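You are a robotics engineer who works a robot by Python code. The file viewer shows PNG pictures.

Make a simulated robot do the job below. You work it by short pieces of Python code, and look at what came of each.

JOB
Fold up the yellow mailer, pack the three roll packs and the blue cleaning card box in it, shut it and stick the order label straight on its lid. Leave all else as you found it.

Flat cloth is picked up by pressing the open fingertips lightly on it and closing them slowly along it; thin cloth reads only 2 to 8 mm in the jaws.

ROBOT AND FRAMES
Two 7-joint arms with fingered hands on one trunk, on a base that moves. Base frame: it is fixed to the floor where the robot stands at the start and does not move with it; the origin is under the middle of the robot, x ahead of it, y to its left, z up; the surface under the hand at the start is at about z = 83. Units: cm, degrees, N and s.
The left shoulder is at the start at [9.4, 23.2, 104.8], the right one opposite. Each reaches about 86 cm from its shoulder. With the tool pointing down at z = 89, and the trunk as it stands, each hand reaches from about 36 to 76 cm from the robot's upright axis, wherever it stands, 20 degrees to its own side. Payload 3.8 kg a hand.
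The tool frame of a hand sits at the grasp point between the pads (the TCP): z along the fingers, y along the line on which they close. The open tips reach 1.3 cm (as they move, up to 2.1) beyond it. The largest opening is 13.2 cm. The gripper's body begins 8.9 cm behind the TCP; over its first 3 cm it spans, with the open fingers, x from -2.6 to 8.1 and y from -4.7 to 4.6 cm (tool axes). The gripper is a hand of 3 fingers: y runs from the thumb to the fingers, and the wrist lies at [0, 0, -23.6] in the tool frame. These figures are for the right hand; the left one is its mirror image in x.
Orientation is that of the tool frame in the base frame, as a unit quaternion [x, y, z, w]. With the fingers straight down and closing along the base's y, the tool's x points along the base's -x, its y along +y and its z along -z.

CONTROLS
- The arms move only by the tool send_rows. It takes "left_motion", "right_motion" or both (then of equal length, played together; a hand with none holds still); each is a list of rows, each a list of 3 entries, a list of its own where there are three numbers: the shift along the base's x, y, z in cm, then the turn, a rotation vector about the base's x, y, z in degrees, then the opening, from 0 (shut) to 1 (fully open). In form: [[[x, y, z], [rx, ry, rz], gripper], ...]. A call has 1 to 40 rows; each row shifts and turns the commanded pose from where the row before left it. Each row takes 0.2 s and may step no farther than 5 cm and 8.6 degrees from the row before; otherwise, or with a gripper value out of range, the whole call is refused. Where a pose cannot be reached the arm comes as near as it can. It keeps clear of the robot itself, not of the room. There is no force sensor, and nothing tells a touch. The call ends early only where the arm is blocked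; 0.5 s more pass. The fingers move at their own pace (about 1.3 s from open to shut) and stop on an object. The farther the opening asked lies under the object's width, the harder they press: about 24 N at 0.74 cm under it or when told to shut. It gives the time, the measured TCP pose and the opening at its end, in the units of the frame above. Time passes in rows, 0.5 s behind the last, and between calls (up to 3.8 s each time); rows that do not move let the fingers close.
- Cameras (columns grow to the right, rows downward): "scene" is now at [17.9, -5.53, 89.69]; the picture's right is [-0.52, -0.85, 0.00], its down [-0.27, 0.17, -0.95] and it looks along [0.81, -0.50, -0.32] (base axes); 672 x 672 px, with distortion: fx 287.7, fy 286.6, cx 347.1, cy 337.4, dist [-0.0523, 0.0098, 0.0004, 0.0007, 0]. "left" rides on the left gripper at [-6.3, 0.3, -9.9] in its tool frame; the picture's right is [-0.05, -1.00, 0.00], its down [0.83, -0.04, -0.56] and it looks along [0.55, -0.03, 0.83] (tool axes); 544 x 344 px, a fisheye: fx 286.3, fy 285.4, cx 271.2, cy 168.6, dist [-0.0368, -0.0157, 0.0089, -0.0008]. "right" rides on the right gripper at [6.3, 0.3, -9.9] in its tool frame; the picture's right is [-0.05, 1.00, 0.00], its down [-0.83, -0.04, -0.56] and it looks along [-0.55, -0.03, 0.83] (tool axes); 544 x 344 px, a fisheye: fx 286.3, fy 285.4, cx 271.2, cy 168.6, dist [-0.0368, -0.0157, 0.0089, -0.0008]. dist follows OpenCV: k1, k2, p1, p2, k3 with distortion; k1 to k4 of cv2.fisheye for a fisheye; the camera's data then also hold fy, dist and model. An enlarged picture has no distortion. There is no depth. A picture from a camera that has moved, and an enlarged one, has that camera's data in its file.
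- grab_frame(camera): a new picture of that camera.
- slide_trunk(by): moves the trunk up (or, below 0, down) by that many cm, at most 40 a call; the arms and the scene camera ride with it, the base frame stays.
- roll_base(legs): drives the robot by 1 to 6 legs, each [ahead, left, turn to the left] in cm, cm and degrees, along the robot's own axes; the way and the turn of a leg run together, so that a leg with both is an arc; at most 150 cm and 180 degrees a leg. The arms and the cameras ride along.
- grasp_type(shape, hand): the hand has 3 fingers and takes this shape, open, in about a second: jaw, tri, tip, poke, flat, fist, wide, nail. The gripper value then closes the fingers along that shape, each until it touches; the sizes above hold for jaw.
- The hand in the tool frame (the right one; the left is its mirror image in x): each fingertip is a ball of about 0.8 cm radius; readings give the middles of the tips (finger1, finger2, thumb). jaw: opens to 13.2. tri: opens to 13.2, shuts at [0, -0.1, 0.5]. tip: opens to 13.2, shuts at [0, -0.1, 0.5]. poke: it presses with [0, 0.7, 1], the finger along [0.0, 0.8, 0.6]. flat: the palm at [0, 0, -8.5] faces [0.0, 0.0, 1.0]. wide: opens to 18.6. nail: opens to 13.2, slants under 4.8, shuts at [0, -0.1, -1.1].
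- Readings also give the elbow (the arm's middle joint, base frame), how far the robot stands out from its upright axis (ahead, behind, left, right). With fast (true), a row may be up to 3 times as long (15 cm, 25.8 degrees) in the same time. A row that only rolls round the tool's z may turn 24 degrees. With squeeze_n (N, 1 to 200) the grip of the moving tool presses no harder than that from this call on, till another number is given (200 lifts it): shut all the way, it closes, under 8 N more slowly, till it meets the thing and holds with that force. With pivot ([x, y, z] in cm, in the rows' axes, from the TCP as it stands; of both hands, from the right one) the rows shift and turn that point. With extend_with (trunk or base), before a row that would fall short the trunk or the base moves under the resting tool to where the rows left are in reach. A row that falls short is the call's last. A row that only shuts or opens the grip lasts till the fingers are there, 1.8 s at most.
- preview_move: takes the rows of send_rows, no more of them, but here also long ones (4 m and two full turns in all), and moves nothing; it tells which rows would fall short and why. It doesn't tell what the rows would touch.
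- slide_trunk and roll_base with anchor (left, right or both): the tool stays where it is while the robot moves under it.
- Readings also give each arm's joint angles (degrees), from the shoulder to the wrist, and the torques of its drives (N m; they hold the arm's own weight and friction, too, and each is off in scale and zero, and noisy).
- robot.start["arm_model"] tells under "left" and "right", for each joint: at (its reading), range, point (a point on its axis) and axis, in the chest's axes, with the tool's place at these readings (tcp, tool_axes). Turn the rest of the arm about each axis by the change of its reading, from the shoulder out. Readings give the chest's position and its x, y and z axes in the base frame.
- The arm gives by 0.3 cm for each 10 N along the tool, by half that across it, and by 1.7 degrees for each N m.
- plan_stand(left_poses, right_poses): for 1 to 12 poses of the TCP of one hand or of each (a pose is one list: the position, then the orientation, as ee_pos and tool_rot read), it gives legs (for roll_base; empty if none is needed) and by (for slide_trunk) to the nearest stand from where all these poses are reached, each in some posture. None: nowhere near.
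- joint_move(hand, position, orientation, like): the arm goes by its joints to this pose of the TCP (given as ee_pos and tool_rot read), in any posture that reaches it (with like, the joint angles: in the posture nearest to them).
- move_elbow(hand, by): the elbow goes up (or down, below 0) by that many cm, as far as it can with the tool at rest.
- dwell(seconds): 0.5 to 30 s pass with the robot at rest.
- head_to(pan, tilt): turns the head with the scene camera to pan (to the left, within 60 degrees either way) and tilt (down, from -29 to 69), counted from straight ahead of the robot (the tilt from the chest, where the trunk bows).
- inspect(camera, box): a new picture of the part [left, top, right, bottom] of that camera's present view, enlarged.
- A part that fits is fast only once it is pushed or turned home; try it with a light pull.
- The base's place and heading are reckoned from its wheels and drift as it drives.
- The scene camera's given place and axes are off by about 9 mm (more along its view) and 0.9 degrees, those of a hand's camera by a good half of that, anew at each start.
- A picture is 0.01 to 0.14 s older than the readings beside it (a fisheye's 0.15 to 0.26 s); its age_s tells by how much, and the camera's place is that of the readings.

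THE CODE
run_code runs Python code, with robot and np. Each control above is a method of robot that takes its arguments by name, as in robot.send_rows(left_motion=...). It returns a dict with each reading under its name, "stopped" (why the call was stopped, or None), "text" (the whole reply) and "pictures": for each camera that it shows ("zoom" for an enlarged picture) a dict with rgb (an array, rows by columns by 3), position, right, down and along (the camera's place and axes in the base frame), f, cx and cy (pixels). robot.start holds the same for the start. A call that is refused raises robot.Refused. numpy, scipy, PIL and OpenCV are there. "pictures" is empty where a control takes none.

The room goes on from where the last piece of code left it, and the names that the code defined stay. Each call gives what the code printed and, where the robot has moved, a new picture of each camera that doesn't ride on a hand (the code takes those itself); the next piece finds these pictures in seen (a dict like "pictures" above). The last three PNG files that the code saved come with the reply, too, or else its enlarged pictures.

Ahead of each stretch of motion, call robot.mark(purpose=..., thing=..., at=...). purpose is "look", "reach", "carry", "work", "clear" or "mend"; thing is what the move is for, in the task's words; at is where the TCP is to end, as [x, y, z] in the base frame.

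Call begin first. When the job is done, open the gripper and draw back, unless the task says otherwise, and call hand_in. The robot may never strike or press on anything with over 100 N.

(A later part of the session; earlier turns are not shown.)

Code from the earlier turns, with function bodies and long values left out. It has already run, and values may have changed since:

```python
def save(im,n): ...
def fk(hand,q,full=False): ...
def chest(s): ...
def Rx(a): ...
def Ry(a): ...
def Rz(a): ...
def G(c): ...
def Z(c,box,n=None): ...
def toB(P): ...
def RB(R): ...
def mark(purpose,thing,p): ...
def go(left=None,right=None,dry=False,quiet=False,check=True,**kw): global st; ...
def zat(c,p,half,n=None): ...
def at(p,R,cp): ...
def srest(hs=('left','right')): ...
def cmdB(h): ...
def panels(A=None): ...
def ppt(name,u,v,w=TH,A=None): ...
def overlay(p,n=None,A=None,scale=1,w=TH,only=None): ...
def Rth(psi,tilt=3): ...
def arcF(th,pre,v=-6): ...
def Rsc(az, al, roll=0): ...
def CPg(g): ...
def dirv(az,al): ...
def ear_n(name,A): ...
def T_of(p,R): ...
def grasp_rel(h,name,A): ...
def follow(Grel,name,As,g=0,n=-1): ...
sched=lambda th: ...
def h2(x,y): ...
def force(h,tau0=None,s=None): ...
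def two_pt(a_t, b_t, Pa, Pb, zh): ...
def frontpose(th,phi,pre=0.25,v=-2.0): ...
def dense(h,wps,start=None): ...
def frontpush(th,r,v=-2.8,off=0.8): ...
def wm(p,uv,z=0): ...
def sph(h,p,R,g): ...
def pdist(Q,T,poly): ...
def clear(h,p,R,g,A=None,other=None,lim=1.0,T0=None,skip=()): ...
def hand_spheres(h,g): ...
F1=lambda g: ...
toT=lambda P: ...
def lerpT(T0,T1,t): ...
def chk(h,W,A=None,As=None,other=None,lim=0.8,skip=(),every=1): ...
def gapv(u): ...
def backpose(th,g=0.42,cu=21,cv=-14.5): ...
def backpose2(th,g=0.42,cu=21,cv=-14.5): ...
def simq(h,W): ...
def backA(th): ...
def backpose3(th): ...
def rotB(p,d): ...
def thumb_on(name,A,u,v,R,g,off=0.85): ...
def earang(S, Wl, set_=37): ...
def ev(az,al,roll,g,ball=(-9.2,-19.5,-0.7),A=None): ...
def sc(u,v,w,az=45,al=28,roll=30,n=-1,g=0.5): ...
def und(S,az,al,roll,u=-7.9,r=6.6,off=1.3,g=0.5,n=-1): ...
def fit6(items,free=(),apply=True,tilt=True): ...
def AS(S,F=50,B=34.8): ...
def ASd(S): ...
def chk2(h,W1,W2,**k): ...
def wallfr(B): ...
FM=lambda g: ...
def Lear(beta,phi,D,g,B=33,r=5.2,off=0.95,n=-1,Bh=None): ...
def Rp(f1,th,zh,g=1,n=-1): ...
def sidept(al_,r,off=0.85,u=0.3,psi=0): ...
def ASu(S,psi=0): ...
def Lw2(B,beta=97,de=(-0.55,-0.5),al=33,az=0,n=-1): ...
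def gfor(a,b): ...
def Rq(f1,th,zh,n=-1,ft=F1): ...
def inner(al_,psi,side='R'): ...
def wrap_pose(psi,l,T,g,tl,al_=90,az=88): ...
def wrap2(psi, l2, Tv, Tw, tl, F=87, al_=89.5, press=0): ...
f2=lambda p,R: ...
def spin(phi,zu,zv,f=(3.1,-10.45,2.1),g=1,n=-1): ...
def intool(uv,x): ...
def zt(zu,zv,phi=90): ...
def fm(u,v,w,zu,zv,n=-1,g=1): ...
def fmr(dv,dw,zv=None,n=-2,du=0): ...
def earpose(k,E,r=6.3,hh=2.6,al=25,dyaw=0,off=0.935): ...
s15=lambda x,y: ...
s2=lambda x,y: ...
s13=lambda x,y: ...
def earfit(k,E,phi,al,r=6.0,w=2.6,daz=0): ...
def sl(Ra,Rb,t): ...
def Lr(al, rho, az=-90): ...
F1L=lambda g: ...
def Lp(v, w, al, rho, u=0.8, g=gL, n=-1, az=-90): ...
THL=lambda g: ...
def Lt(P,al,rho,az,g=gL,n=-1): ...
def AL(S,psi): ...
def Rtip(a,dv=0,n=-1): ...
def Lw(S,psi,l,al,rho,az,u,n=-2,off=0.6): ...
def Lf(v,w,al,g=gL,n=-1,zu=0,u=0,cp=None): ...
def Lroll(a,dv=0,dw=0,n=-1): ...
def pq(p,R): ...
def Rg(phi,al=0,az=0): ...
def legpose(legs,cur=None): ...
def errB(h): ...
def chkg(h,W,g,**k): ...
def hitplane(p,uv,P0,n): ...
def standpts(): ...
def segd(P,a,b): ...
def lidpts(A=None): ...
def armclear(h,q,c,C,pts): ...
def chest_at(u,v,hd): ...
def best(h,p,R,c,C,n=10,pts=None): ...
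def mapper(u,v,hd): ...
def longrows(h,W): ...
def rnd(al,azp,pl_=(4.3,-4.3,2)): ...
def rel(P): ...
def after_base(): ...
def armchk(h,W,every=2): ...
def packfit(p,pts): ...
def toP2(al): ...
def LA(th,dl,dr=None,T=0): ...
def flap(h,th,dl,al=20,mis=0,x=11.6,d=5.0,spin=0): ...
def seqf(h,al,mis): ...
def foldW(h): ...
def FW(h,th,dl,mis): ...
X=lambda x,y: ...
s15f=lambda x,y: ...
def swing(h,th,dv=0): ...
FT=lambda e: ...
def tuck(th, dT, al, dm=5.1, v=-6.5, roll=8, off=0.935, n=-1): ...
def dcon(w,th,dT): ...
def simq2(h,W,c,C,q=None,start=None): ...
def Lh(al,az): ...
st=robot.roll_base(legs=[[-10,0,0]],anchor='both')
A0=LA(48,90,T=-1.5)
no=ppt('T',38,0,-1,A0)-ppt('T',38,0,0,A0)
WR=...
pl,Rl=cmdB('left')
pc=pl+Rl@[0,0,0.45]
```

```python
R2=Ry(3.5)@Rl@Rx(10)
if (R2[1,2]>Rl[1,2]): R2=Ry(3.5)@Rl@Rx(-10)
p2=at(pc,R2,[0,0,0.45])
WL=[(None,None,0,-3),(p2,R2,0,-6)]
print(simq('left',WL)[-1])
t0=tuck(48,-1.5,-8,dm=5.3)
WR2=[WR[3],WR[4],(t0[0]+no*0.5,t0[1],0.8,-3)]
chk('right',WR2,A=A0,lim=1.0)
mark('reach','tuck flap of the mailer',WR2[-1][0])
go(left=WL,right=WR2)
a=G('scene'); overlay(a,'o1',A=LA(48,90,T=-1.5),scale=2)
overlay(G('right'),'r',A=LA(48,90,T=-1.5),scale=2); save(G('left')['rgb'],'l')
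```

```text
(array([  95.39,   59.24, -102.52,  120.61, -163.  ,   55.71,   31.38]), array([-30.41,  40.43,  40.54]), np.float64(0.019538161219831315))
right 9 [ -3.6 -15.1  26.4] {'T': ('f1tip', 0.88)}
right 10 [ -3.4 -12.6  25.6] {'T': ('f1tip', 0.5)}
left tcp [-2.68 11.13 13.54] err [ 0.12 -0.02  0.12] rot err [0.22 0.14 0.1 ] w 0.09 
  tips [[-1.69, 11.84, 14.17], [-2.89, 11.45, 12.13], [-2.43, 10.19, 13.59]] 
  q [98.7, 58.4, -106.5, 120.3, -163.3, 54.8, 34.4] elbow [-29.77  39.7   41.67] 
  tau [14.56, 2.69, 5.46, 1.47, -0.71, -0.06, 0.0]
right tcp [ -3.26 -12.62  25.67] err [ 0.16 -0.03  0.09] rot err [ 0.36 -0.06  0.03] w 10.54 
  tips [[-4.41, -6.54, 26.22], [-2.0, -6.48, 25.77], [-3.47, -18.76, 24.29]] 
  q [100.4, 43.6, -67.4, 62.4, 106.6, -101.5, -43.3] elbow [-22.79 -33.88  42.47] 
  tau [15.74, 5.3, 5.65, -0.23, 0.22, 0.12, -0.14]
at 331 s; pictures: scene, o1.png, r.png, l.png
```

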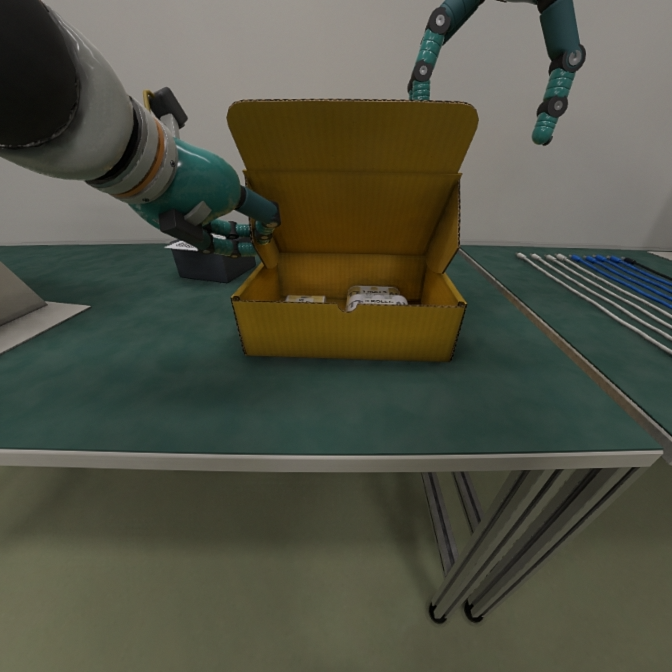

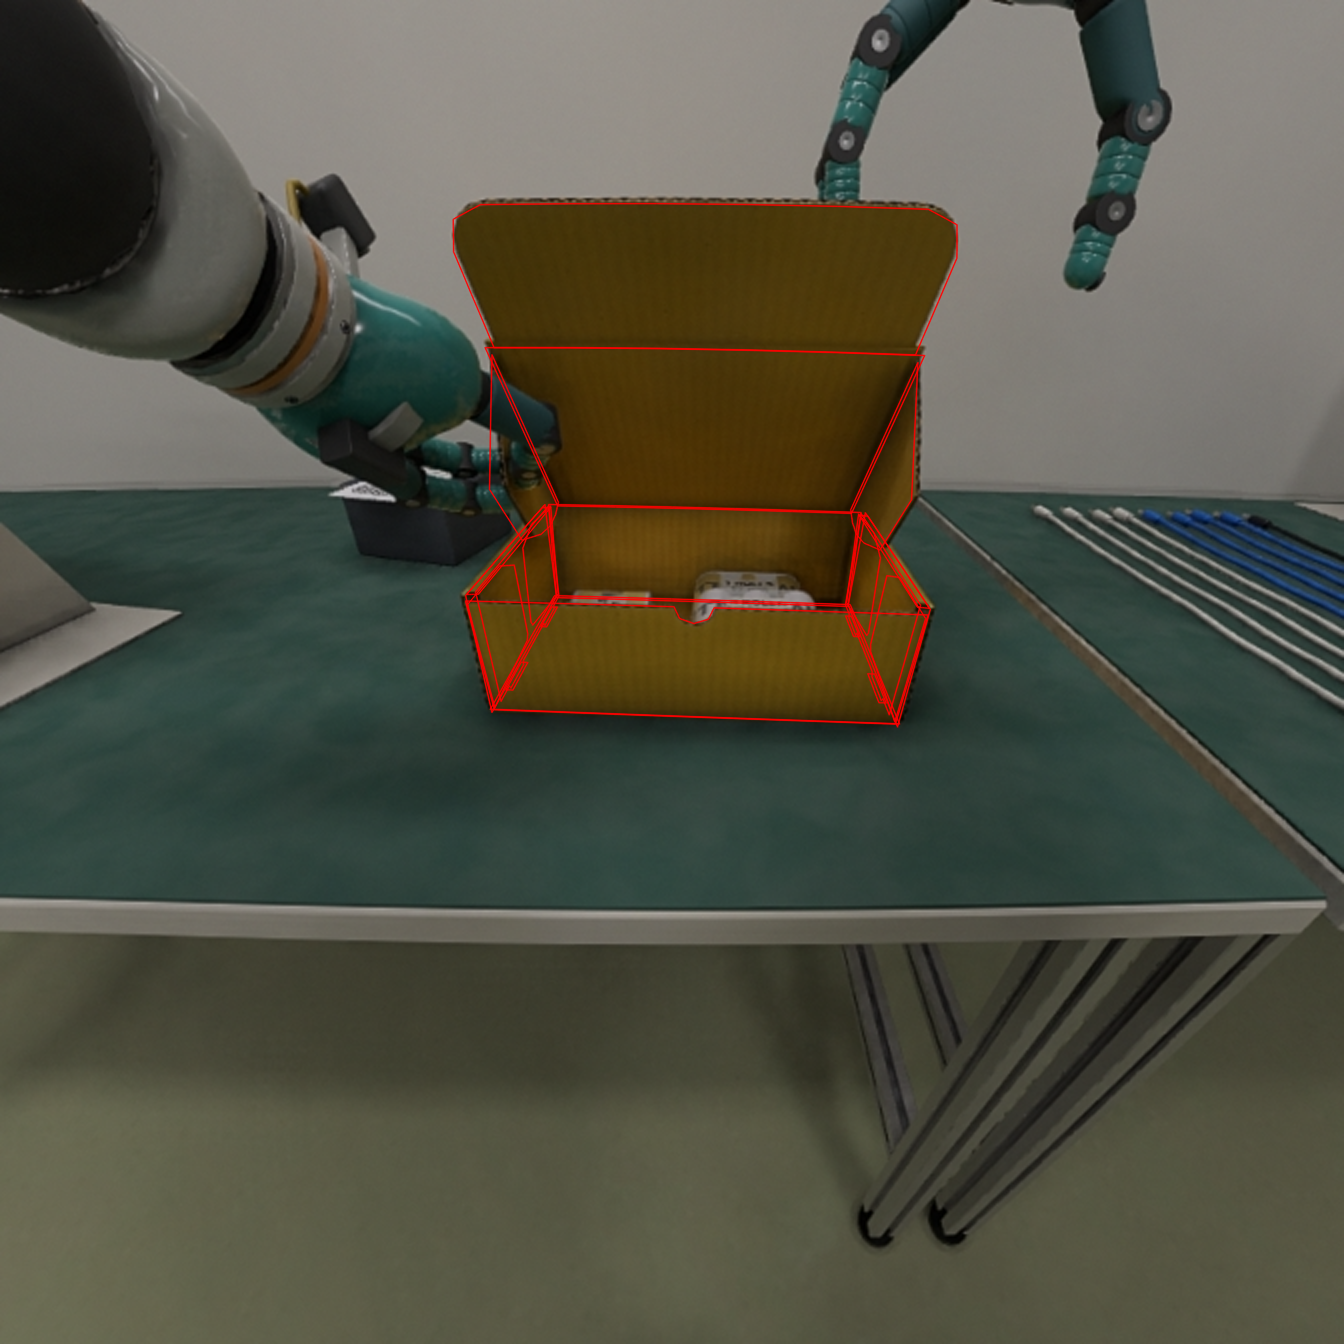

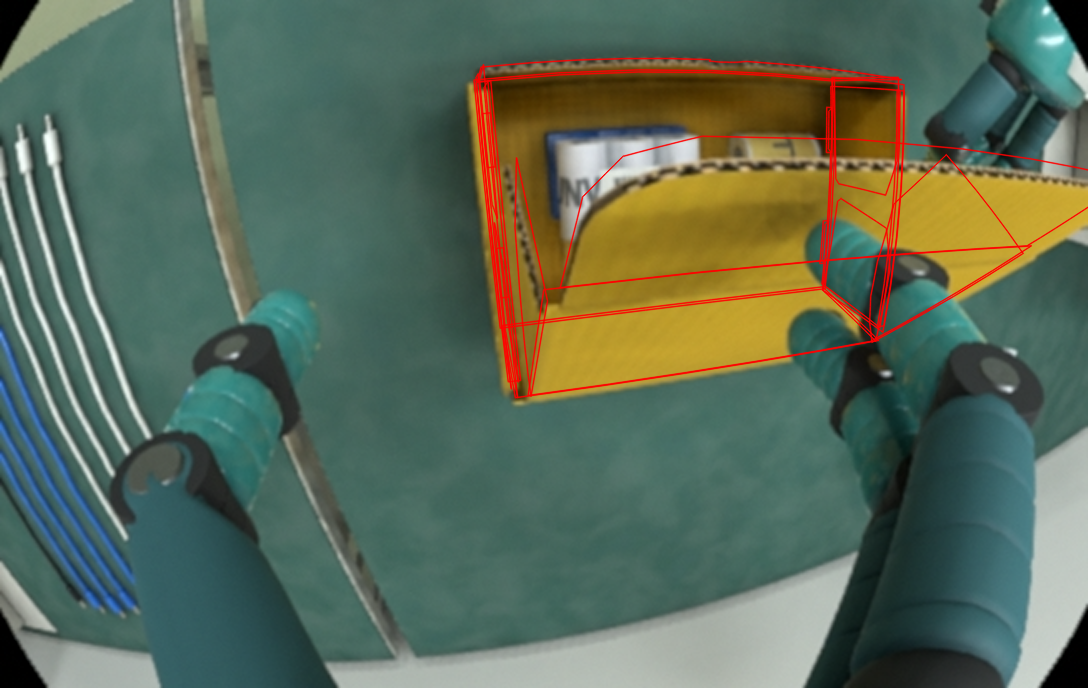

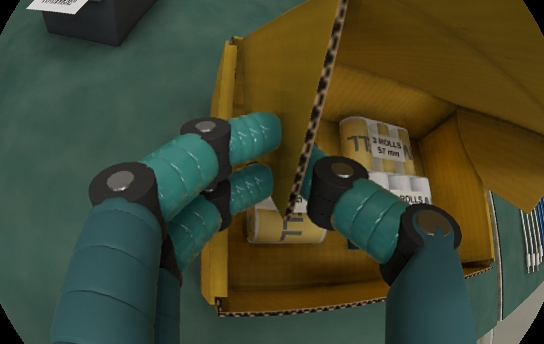

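```python
S1=[(49,5,-8),(48.7,15,-6),(48.5,25,-3),(48.5,35,1),(48.5,44,5)]
W=[tuck(*t,dm=5.3) for t in S1]
for w,t in zip(W,S1): print(w[0],dcon(w,t[0],t[1]))
mark('work','tuck flap of the mailer (fold)',W[-1][0])
go(right=W)
A1=LA(48.5,90,T=44)
a=G('scene'); overlay(a,'o1',A=A1,scale=2)
overlay(G('right'),'r',A=A1,scale=2); overlay(G('left'),'l',A=A1,scale=2)
```

```text
[ -4.14 -12.59  25.15] [[6.3, -0.8], [4.3, -2.2]]
[ -5.1  -12.59  24.42] [[6.4, -0.8], [4.2, -1.9]]
[ -5.86 -12.59  23.55] [[6.4, -0.8], [4.2, -1.6]]
[ -6.38 -12.59  22.63] [[6.5, -0.8], [4.1, -1.4]]
[ -6.69 -12.59  21.74] [[6.5, -0.8], [4.1, -1.2]]
left tcp [-2.72 11.18 13.26] err [ 0.08  0.03 -0.16] rot err [0.3  0.04 0.03] w 0.08 
  tips [[-1.69, 11.77, 13.88], [-3.0, 11.65, 11.64], [-2.47, 10.24, 13.31]] 
  q [98.0, 58.0, -106.6, 119.7, -163.8, 54.6, 34.5] elbow [-30.21  39.4   41.48] 
  tau [18.64, 4.4, 8.4, 0.12, -1.73, 0.75, 0.06]
right tcp [ -6.52 -12.39  22.  ] err [0.17 0.2  0.26] rot err [ 0.67  0.02 -0.21] w 10.73 
  tips [[-7.75, -6.17, 22.32], [-5.28, -6.26, 22.41], [-6.44, -18.52, 20.57]] 
  q [94.6, 54.7, -67.5, 92.2, 98.1, -86.6, -28.7] elbow [-25.35 -40.31  41.69] 
  tau [11.41, 3.36, 4.42, -0.09, 0.15, -0.13, -0.28]
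at 333 s; pictures: scene, o1.png, r.png, l.png
```

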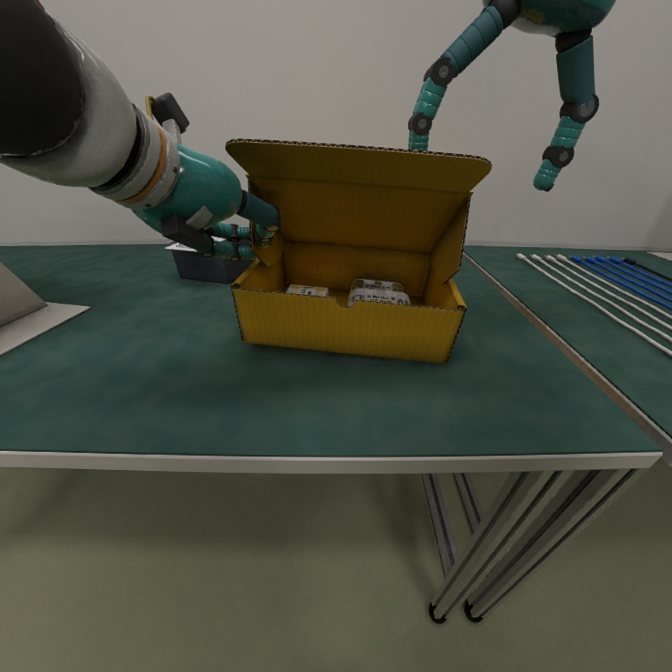

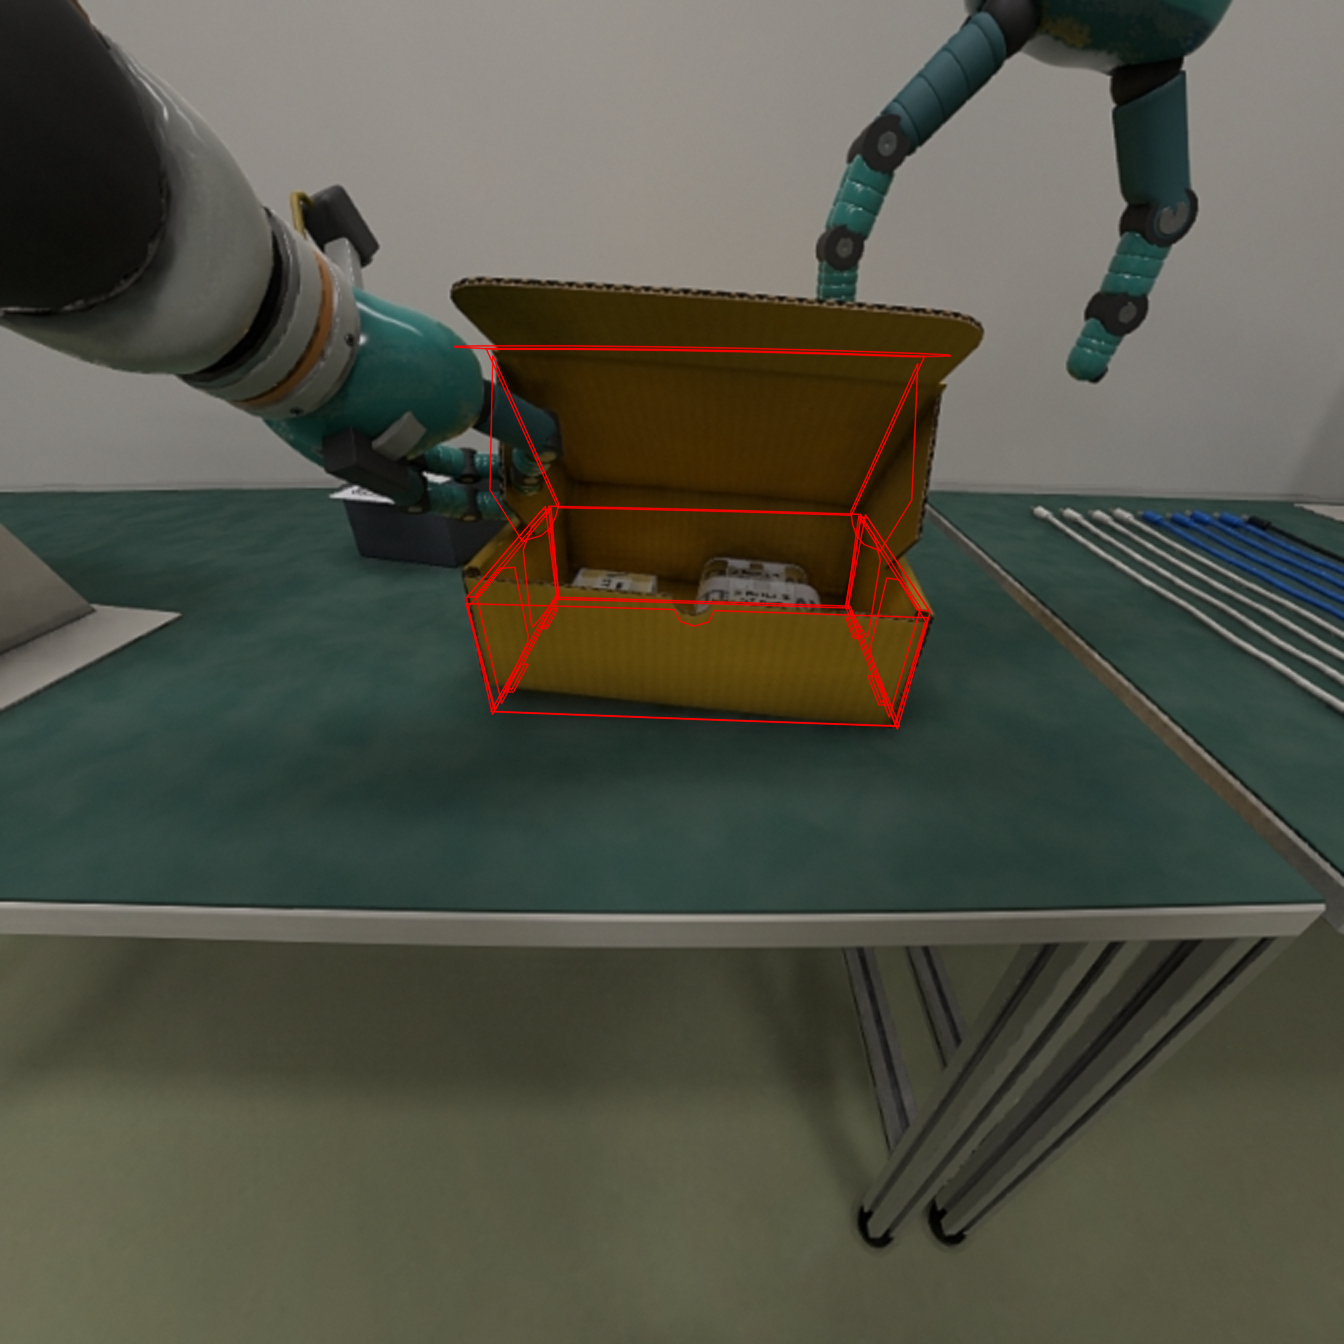

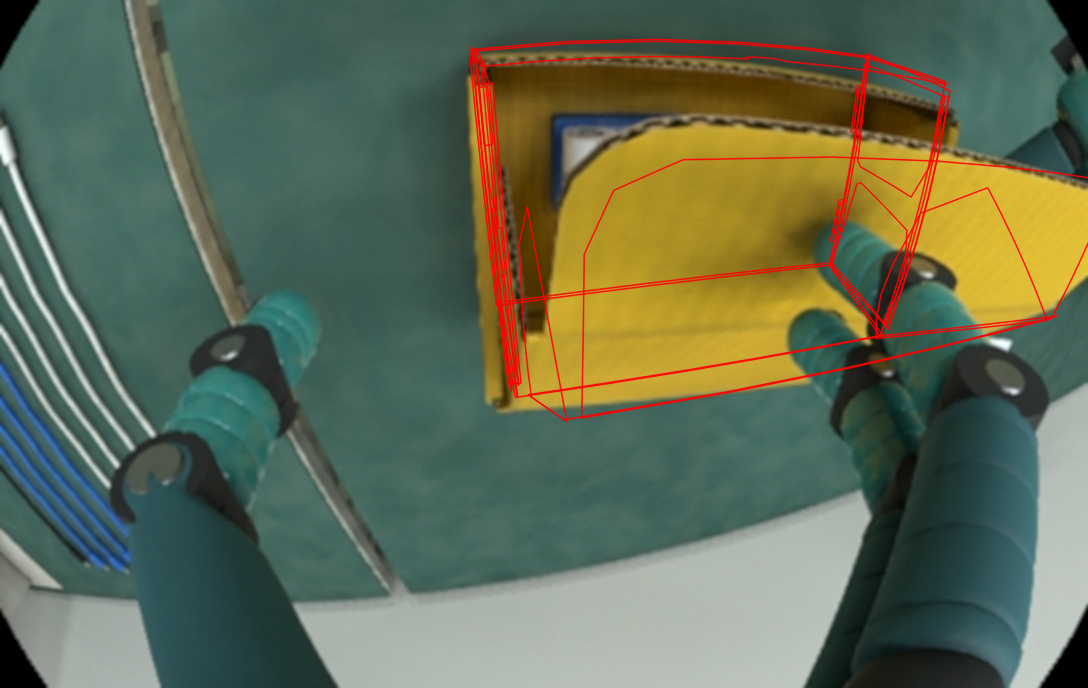

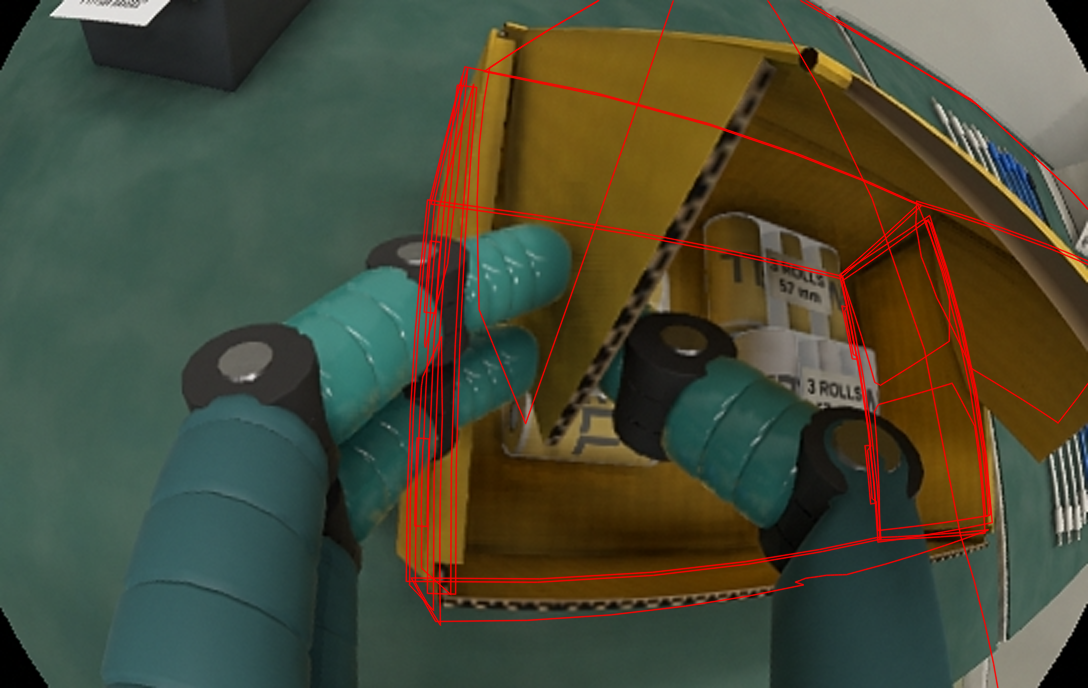

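```python
z1=Z('scene',[210,110,510,410],'z1')
z2=Z('scene',[215,200,315,300],'z2')
z3=Z('scene',[400,200,500,300],'z3')
```

```text
at 333 s; pictures: z1.png, z2.png, z3.png
```

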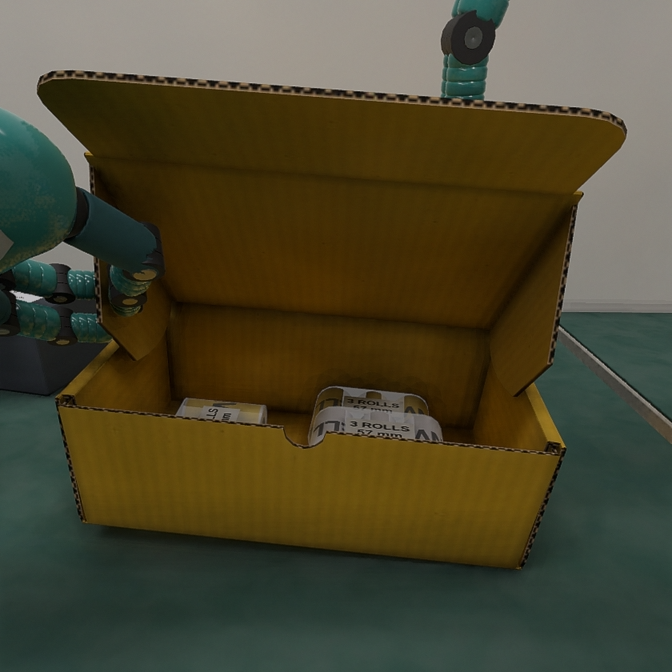

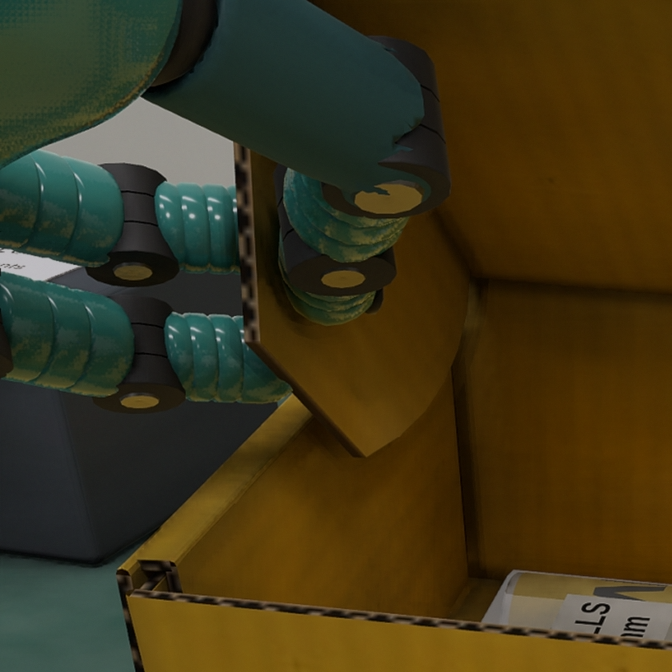

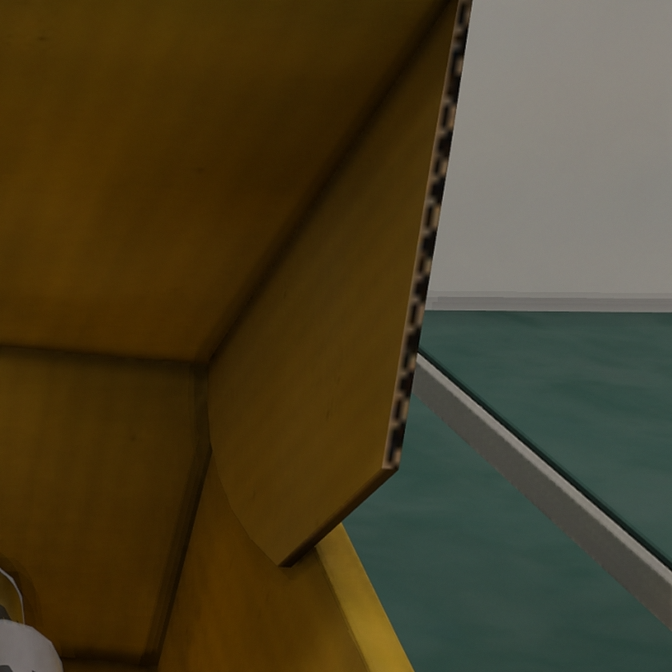

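```python
pr=G('right'); plf=G('left')
items=[(z1,(62,405),'F',-16.5,12.8,0.135),(z1,(561,457),'F',-16.5,-12.8,0.135),(z1,(85,521),'F',-8.42,12.8,0),(z1,(519,567),'F',-8.42,-12.8,0),(z1,(305,446),'F',-15.45,0,0.135),
(z1,(86,154),'L',33.05,12.05,0.135),(z1,(583,194),'L',33.05,-12.05,0.135),(z1,(174,303),'L',16.5,11.9),(z1,(491,330),'L',16.5,-11.9),
(z1,(551,364),'DR',29.9,-19.2,0.135),(z1,(516,396),'DR',23.8,-19.2,0.135),(z1,(137,360),'DL',23.8,19.2,0.135),(z1,(101,322),'DL',29.9,19.2,0.135),
(z1,(38,88),'T',38.6,11.55,0.135),(z1,(626,131),'T',38.6,-11.55,0.135),
(pr,s2(526,333),'L',33.05,-12.05,0),(pr,s2(563,190),'T',38.6,-11.55,0),(pr,s2(497,407),'B',16.5,-12.8,0)]
fit6(items,free=('L','T','DL','DR'),apply=False)
srest()
```

```text
d pose [ 0.5  -0.13 -3.38] lift,roll,pitch [ 1.08  2.63 -2.21] {'L': 56.9, 'T': 10.5, 'DL': 94.3, 'DR': 89.1} 
 res [0.14 0.16 0.18 0.19 0.04 0.06 0.04 0.15 0.06 0.04 0.04 0.04 0.02 0.11 0.07 0.07 0.15 0.09]
left rest [-2.91 11.13 13.22] err [-0.11 -0.02 -0.2 ] rot [0.18 0.04 0.05] tips [[-1.88, 11.72, 13.83], [-3.19, 11.6, 11.6], [-2.65, 10.19, 13.27]]
right rest [ -6.23 -12.49  22.03] err [0.46 0.1  0.29] rot [ 0.64 -0.11 -0.24] tips [[-7.46, -6.26, 22.35], [-4.99, -6.36, 22.45], [-6.15, -18.62, 20.61]]
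at 333 s; pictures: none, as the robot has not moved
```

```python
c,C=chest(st); RBm=RB(np.eye(3))
def geo(h,q):
    P,A,J=fk(h,np.array(q,float),True)
    return toB(c+C@P),RB(C@A),[(toB(c+C@p),RBm@C@a) for p,a in J]
def JT(h,q,pt):
    P,A,J=geo(h,q); X=P+A@np.array(pt,float)
    return np.array([np.cross(a,X-p)/100 for p,a in J]),np.array([a for p,a in J]),A
qL=st['left_joint angles']; Jv,Jw,A=JT('left',qL,[0,0,0.45])
for before in([14.56,2.69,5.46,1.47,-0.71,-0.06,0.0],):
    d=np.array(st['left_joint torques'])-before
    wt=1/np.array([1,1,0.6,0.6,0.25,0.25,0.25])
    M=np.c_[Jv,Jw@A[:,1]]; x=np.linalg.lstsq(M*wt[:,None],d*wt,rcond=None)[0]; print('L exerts',x,'res',M@x-d)
    x=np.linalg.lstsq(Jv*wt[:,None],d*wt,rcond=None)[0]; print('L exerts',x,'res',Jv@x-d)
def greg(h,q):
    P,A,J=geo(h,q); sh,el,wr=J[1][0],J[3][0],J[5][0]; g=np.array([0,0,9.81])
    col=lambda X,n:[np.cross(a,X-p)@g/100 if i<n else 0 for i,(p,a) in enumerate(J)]
    s=1 if h=='right' else -1
    return np.array([col(el,3),col(wr,5),col(P-A[:,2]*12,7),col(P-A[:,2]*11+A[:,0]*6*s,7)]).T
data=[('right',[73.3,50,-74.4,119.9,17,-83.1,11.6],[11.5,3.49,5.18,0.34,-0.41,0.46,-0.21]),
('right',[71.1,67.9,-72.6,134.2,22.7,-72.9,7.5],[11.38,6.03,5.68,1.21,-0.72,-0.05,-0.14]),
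('right',[100.4,43.6,-67.4,62.4,106.6,-101.5,-43.3],[15.74,5.3,5.65,-0.23,0.22,0.12,-0.14]),
('left',[104.1,50.0,-111.7,119.3,-158.7,67.7,40.2],[16.0,2.42,6.07,1.22,-1.14,0.24,-0.05]),
('left',[104.3,50.2,-111.6,119.6,-158.6,67.8,40.1],[15.64,3.3,5.54,1.57,-0.6,0.21,-0.05]),
('left',[98.7,58.4,-106.5,120.3,-163.3,54.8,34.4],[14.56,2.69,5.46,1.47,-0.71,-0.06,0.0])]
Mg=np.vstack([greg(h,q) for h,q,t in data]); y=np.concatenate([t for h,q,t in data]); W_=np.tile(wt,len(data))
mg=np.linalg.lstsq(Mg*W_[:,None],y*W_,rcond=None)[0]; print(mg); print((y-Mg@mg).reshape(-1,7))
def force(h,pt):
    q=st[h+'_joint angles']; d=np.array(st[h+'_joint torques'])-greg(h,q)@mg; Jv,Jw,A=JT(h,q,pt)
    x=np.linalg.lstsq(Jv*wt[:,None],d*wt,rcond=None)[0]; print(h,'exerts',x,'d',d,'res',Jv@x-d)
force('right',[1.2,6.1,0.5]); force('left',[0,0,0.45])
```

```text
L exerts [1.06 1.5  7.92 0.23] res [-0.07  0.37 -0.07  0.01 -0.05 -0.06 -0.06]
L exerts [0.79 1.29 7.37] res [-0.2   0.25 -0.14  0.06 -0.11 -0.03 -0.06]
[2.75 1.06 0.5  0.16]
[[-1.96 -1.24 -0.84 -0.84  0.18  0.47 -0.22]
 [ 0.16  0.46  0.1   0.34 -0.18 -0.08 -0.15]
 [-1.41  0.4   0.26  0.13  0.01  0.17 -0.15]
 [ 1.77 -1.42  0.93  1.71 -0.57 -0.11 -0.03]
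 [ 1.44 -0.52  0.4   2.07 -0.03 -0.13 -0.03]
 [ 0.85 -1.18 -0.08  1.73 -0.16 -0.27  0.02]]
right exerts [-0.55  1.53 -6.03] d [-3.85 -1.23 -1.86  0.59  0.07 -0.22 -0.29] res [ 1.17 -0.37 -0.35  0.14 -0.02 -0.07  0.24]
left exerts [-3.27  0.74  9.35] d [ 4.88  0.47  2.86  0.34 -1.18  0.53  0.08] res [-0.65  0.86  0.38 -0.08  0.06 -0.11 -0.08]
at 333 s; pictures: none, as the robot has not moved
```

```python
def RT(psi,r,al=0): return Ry(-al)@Rz(-psi)@Rx(-r)@Rg(90)
print(RT(62,15)); 
F1=np.array([1.2,7.4,0.5]); F2=np.array([-1.2,7.4,0.5]); FMID=np.array([0,7.4,0.5])
pr0,Rr0=cmdB('right')
Rh=RT(62,15); ph=at((-5.6,3.5,28.6),Rh,FMID)
Rm_=sl(Rr0,Rh,0.3)
WH=[(pr0+[0.9,0,2.2],Rr0,0.8,-2),(at((-5.2,-4.5,28.6),Rm_,FMID),Rm_,1.0,-3),(ph,Rh,1.0,-6)]
oth=(*cmdB('left'),0)
for A in(LA(49,90,T=-1.5),LA(42,90,T=5)):
    print(A); chk('right',WH,A=A,other=oth,lim=1.2)
go(right=WH,dry=True); armchk('right',WH,2)
```

```text
[[-0.47  0.85 -0.23]
 [ 0.88  0.45 -0.12]
 [-0.   -0.26 -0.97]]
{'L': 48.283954170199095, 'DL': 90, 'DR': 90, 'T': -1.5}
right 0 [ -6.2 -12.6  22.8] {'T': ('f2d', -0.92)}
right 1 [ -5.8 -12.6  23.9] {'T': ('f2tip', -0.8)}
right 2 [ -6.4 -12.2  25.6] {'T': ('f1d', -0.25)}
right 3 [ -7.  -11.9  27.2] {'T': ('f1tip', -0.08)}
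right 4 [ -7.5 -11.5  28.9] {'T': ('f1tip', 1.16)}
right 5 [-8.2 -9.6 29.2] {'T': ('f1tip', 1.18)}
right 9 [-11.1  -1.8  30.6] {'T': ('f1tip', 1.18)}
right 10 [-11.8   0.2  31. ] {'T': ('f1tip', 1.17)}
{'L': 55.283954170199095, 'DL': 90, 'DR': 90, 'T': 5}
right 0 [ -6.2 -12.6  22.8] {'T': ('f1tip', -0.62)}
right 1 [ -5.8 -12.6  23.9] {'T': ('f1tip', 0.53)}
11 rows; every row is in reach
0 [ 96.  55. -68.  91.  98. -88. -29.] [-25. -40.  42.] stand [59.2 51.3] lid [20.5 13.2] 0.0
2 [100.  53. -68.  88. 100. -92. -23.] [-25. -39.  44.] stand [58.9 50.9] lid [21.7 15.2] 0.0
4 [105.  49. -69.  83. 104. -99. -10.] [-24. -36.  46.] stand [57.9 50.2] lid [23.7 15.6] 0.0
6 [ 109.   41.  -72.   76.  107. -104.    6.] [-24. -31.  47.] stand [53.2 46.5] lid [23.8 15.7] 0.0
8 [ 113.   32.  -74.   66.  111. -108.   21.] [-23. -26.  48.] stand [48.9 43.3] lid [23.6 15.9] 0.0
10 [ 116.   23.  -76.   53.  115. -113.   33.] [-24. -21.  48.] stand [45.1 39.9] lid [23.2 16.2] 0.0
at 333 s; pictures: scene
```

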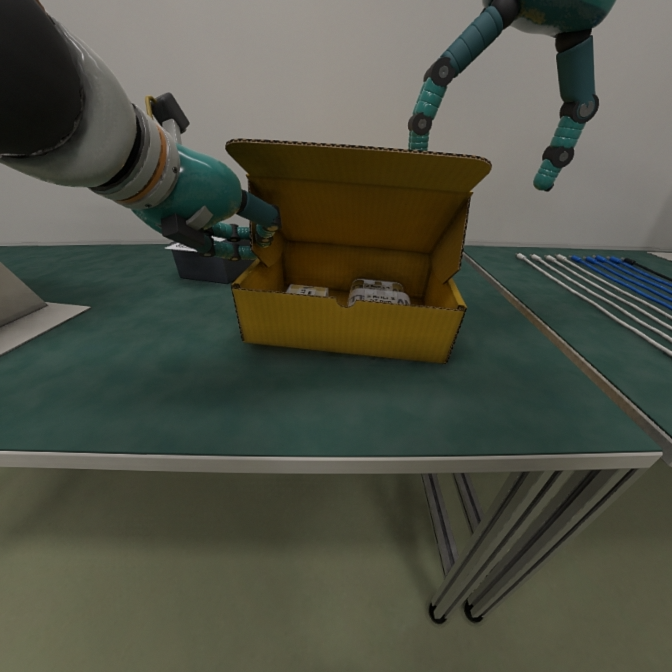

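```python
Z('right',[380,85,470,175],'zr')
Z('scene',[520,155,570,205],'zt')
d=np.array(st['right_joint torques'])-greg('right',st['right_joint angles'])@mg-np.array([-1.41,0.4,0.26,0.13,0.01,0.17,-0.15])
Jv,Jw,A=JT('right',st['right_joint angles'],[1.2,6.1,0.5]); print(np.linalg.lstsq(Jv*wt[:,None],d*wt,rcond=None)[0]); print(Jv)
```

```text
[-0.72  1.   -5.52]
[[ 0.08  0.15  0.48]
 [ 0.23 -0.44  0.13]
 [ 0.05  0.18  0.41]
 [-0.33  0.14 -0.06]
 [-0.21  0.11  0.04]
 [ 0.11  0.2   0.09]
 [ 0.06  0.01  0.01]]
at 333 s; pictures: zr.png, zt.png
```

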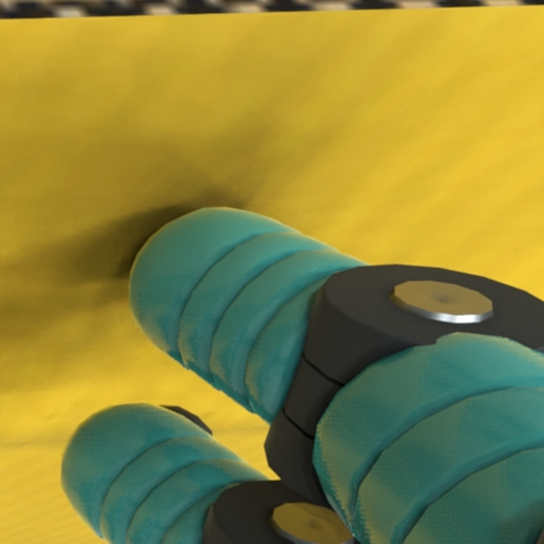

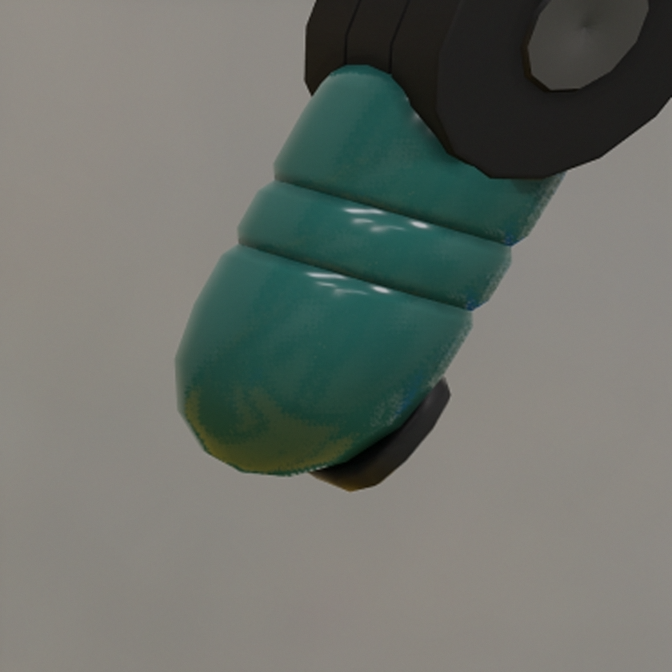

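```python
def RT(psi,r,al=0): return Ry(-al)@Rz(-psi)@Rx(r)@Rg(90)
Rh=RT(64,14); print(Rh); ph=at((-5.8,3.5,28.2),Rh,FMID)
Rm_=sl(Rr0,Rh,0.3)
WH=[(pr0+[1.2,0,2.4],Rr0,0.8,-2),(at((-4.4,-4.5,27.8),Rm_,FMID),Rm_,1.0,-3),(ph,Rh,1.0,-6)]
for A in(LA(49,90,T=-1.5),LA(42,90,T=5)):
    print(A); chk('right',WH,A=A,other=oth,lim=1.2)
go(right=WH,dry=True); armchk('right',WH,2)
```

```text
[[-0.44  0.87  0.22]
 [ 0.9   0.43  0.11]
 [ 0.    0.24 -0.97]]
{'L': 48.283954170199095, 'DL': 90, 'DR': 90, 'T': -1.5}
right 0 [ -6.1 -12.6  22.9] {'T': ('f2d', -0.76)}
right 1 [ -5.5 -12.6  24.1] {'T': ('f2tip', -0.66)}
right 2 [ -5.9 -12.2  25.1] {'T': ('f1d', -0.68)}
right 3 [ -6.3 -11.8  26. ] {'T': ('f1tip', -0.7)}
right 4 [ -6.8 -11.5  27. ] {'T': ('f1tip', 0.46)}
right 5 [-7.7 -9.5 27. ] {'T': ('f1tip', 0.56)}
right 6 [-8.6 -7.6 26.9] {'T': ('f1tip', 0.63)}
right 7 [-9.6 -5.6 26.9] {'T': ('f1tip', 0.68)}
right 8 [-10.5  -3.6  26.9] {'T': ('f1tip', 0.71)}
right 9 [-11.4  -1.7  26.9] {'T': ('f1tip', 0.73)}
right 10 [-12.4   0.3  26.9] {'T': ('f1tip', 0.78)}
{'L': 55.283954170199095, 'DL': 90, 'DR': 90, 'T': 5}
right 0 [ -6.1 -12.6  22.9] {'T': ('f1tip', -0.45)}
right 1 [ -5.5 -12.6  24.1] {'T': ('f1tip', 0.87)}
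11 rows; every row is in reach
0 [ 96.  54. -68.  91.  98. -88. -30.] [-25. -40.  42.] stand [59.2 51.3] lid [20.4 13.3] 0.0
2 [ 98.  54. -67.  90.  99. -89. -23.] [-25. -40.  43.] stand [59.6 51. ] lid [21.7 14.6] 0.0
4 [100.  55. -67.  92. 100. -89.  -8.] [-25. -40.  44.] stand [59.8 50.3] lid [23.8 14.7] 0.0
6 [102.  51. -68.  96.  98. -88.  15.] [-25. -38.  45.] stand [56.4 46.8] lid [25.4 15.3] 0.0
8 [105.  47. -70.  98.  97. -87.  37.] [-24. -35.  46.] stand [53.1 43.8] lid [27.3 16.1] 0.0
10 [109.  41. -71.  98.  95. -87.  58.] [-23. -31.  47.] stand [49.9 41.1] lid [29.3 17.4] 0.0
at 333 s; pictures: scene
```

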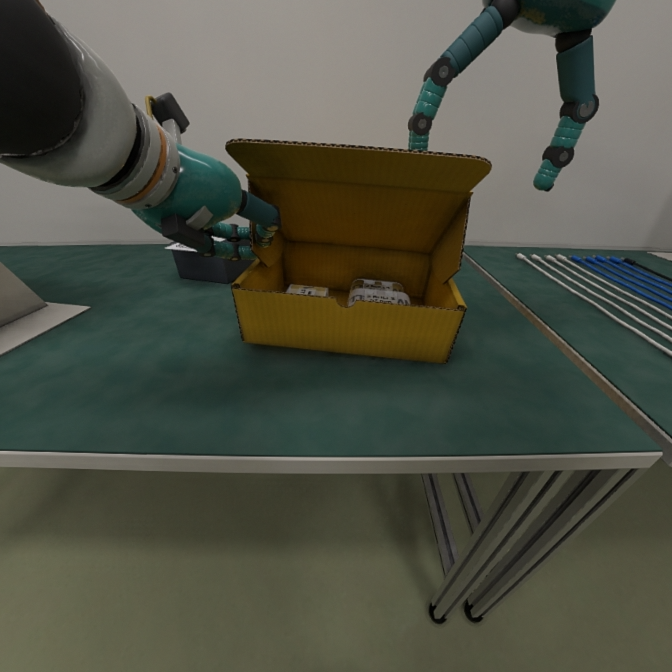

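```python
WH[1]=(at((-4.8,-4.5,27.2),Rm_,FMID),Rm_,1.0,-3); WH[2]=(at((-6.2,3.5,27.6),Rh,FMID),Rh,1.0,-6)
mark('mend','tuck flap of the mailer',WH[-1][0])
go(right=WH)
z1=Z('scene',[210,80,510,380],'z1')
pr=G('right'); overlay(pr,'r',A=LA(44,90,T=3),scale=2); plf=G('left'); overlay(plf,'l',A=LA(44,90,T=3),scale=2)
force('right',FMID); force('left',[0,0,0.45])
```

```text
left tcp [-2.66 11.11 13.37] err [ 0.14 -0.04 -0.05] rot err [0.17 0.2  0.22] w 0.07 
  tips [[-1.5, 11.92, 13.9], [-2.9, 11.46, 11.93], [-2.41, 10.17, 13.42]] 
  q [98.4, 58.2, -106.5, 119.9, -163.3, 54.6, 34.4] elbow [-30.32  39.72  42.09] 
  tau [14.82, 2.37, 5.92, 2.34, -0.75, -0.4, -0.02]
right tcp [-12.75   0.    26.08] err [ 0.01 -0.3  -0.21] rot err [-0.07 -0.09  0.13] w 13.06 
  tips [[-6.66, 4.33, 27.35], [-5.64, 2.15, 27.37], [-19.15, -3.09, 23.87]] 
  q [107.9, 41.7, -71.7, 99.7, 94.8, -86.2, 58.8] elbow [-23.33 -32.01  46.31] 
  tau [13.85, 5.01, 6.14, -1.24, -0.28, 0.17, -0.21]
right exerts [ 0.67  0.21 -0.57] d [-0.9   0.59 -0.06  0.23 -0.17 -0.   -0.23] res [ 0.64 -0.59 -0.15 -0.37  0.09  0.02  0.24]
left exerts [-6.11 -1.36  3.04] d [ 1.08 -1.53  0.37  2.59 -0.2  -0.61  0.  ] res [-0.42  0.31  0.5  -0.11  0.16 -0.03 -0.  ]
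at 335 s; pictures: scene, z1.png, r.png, l.png
```

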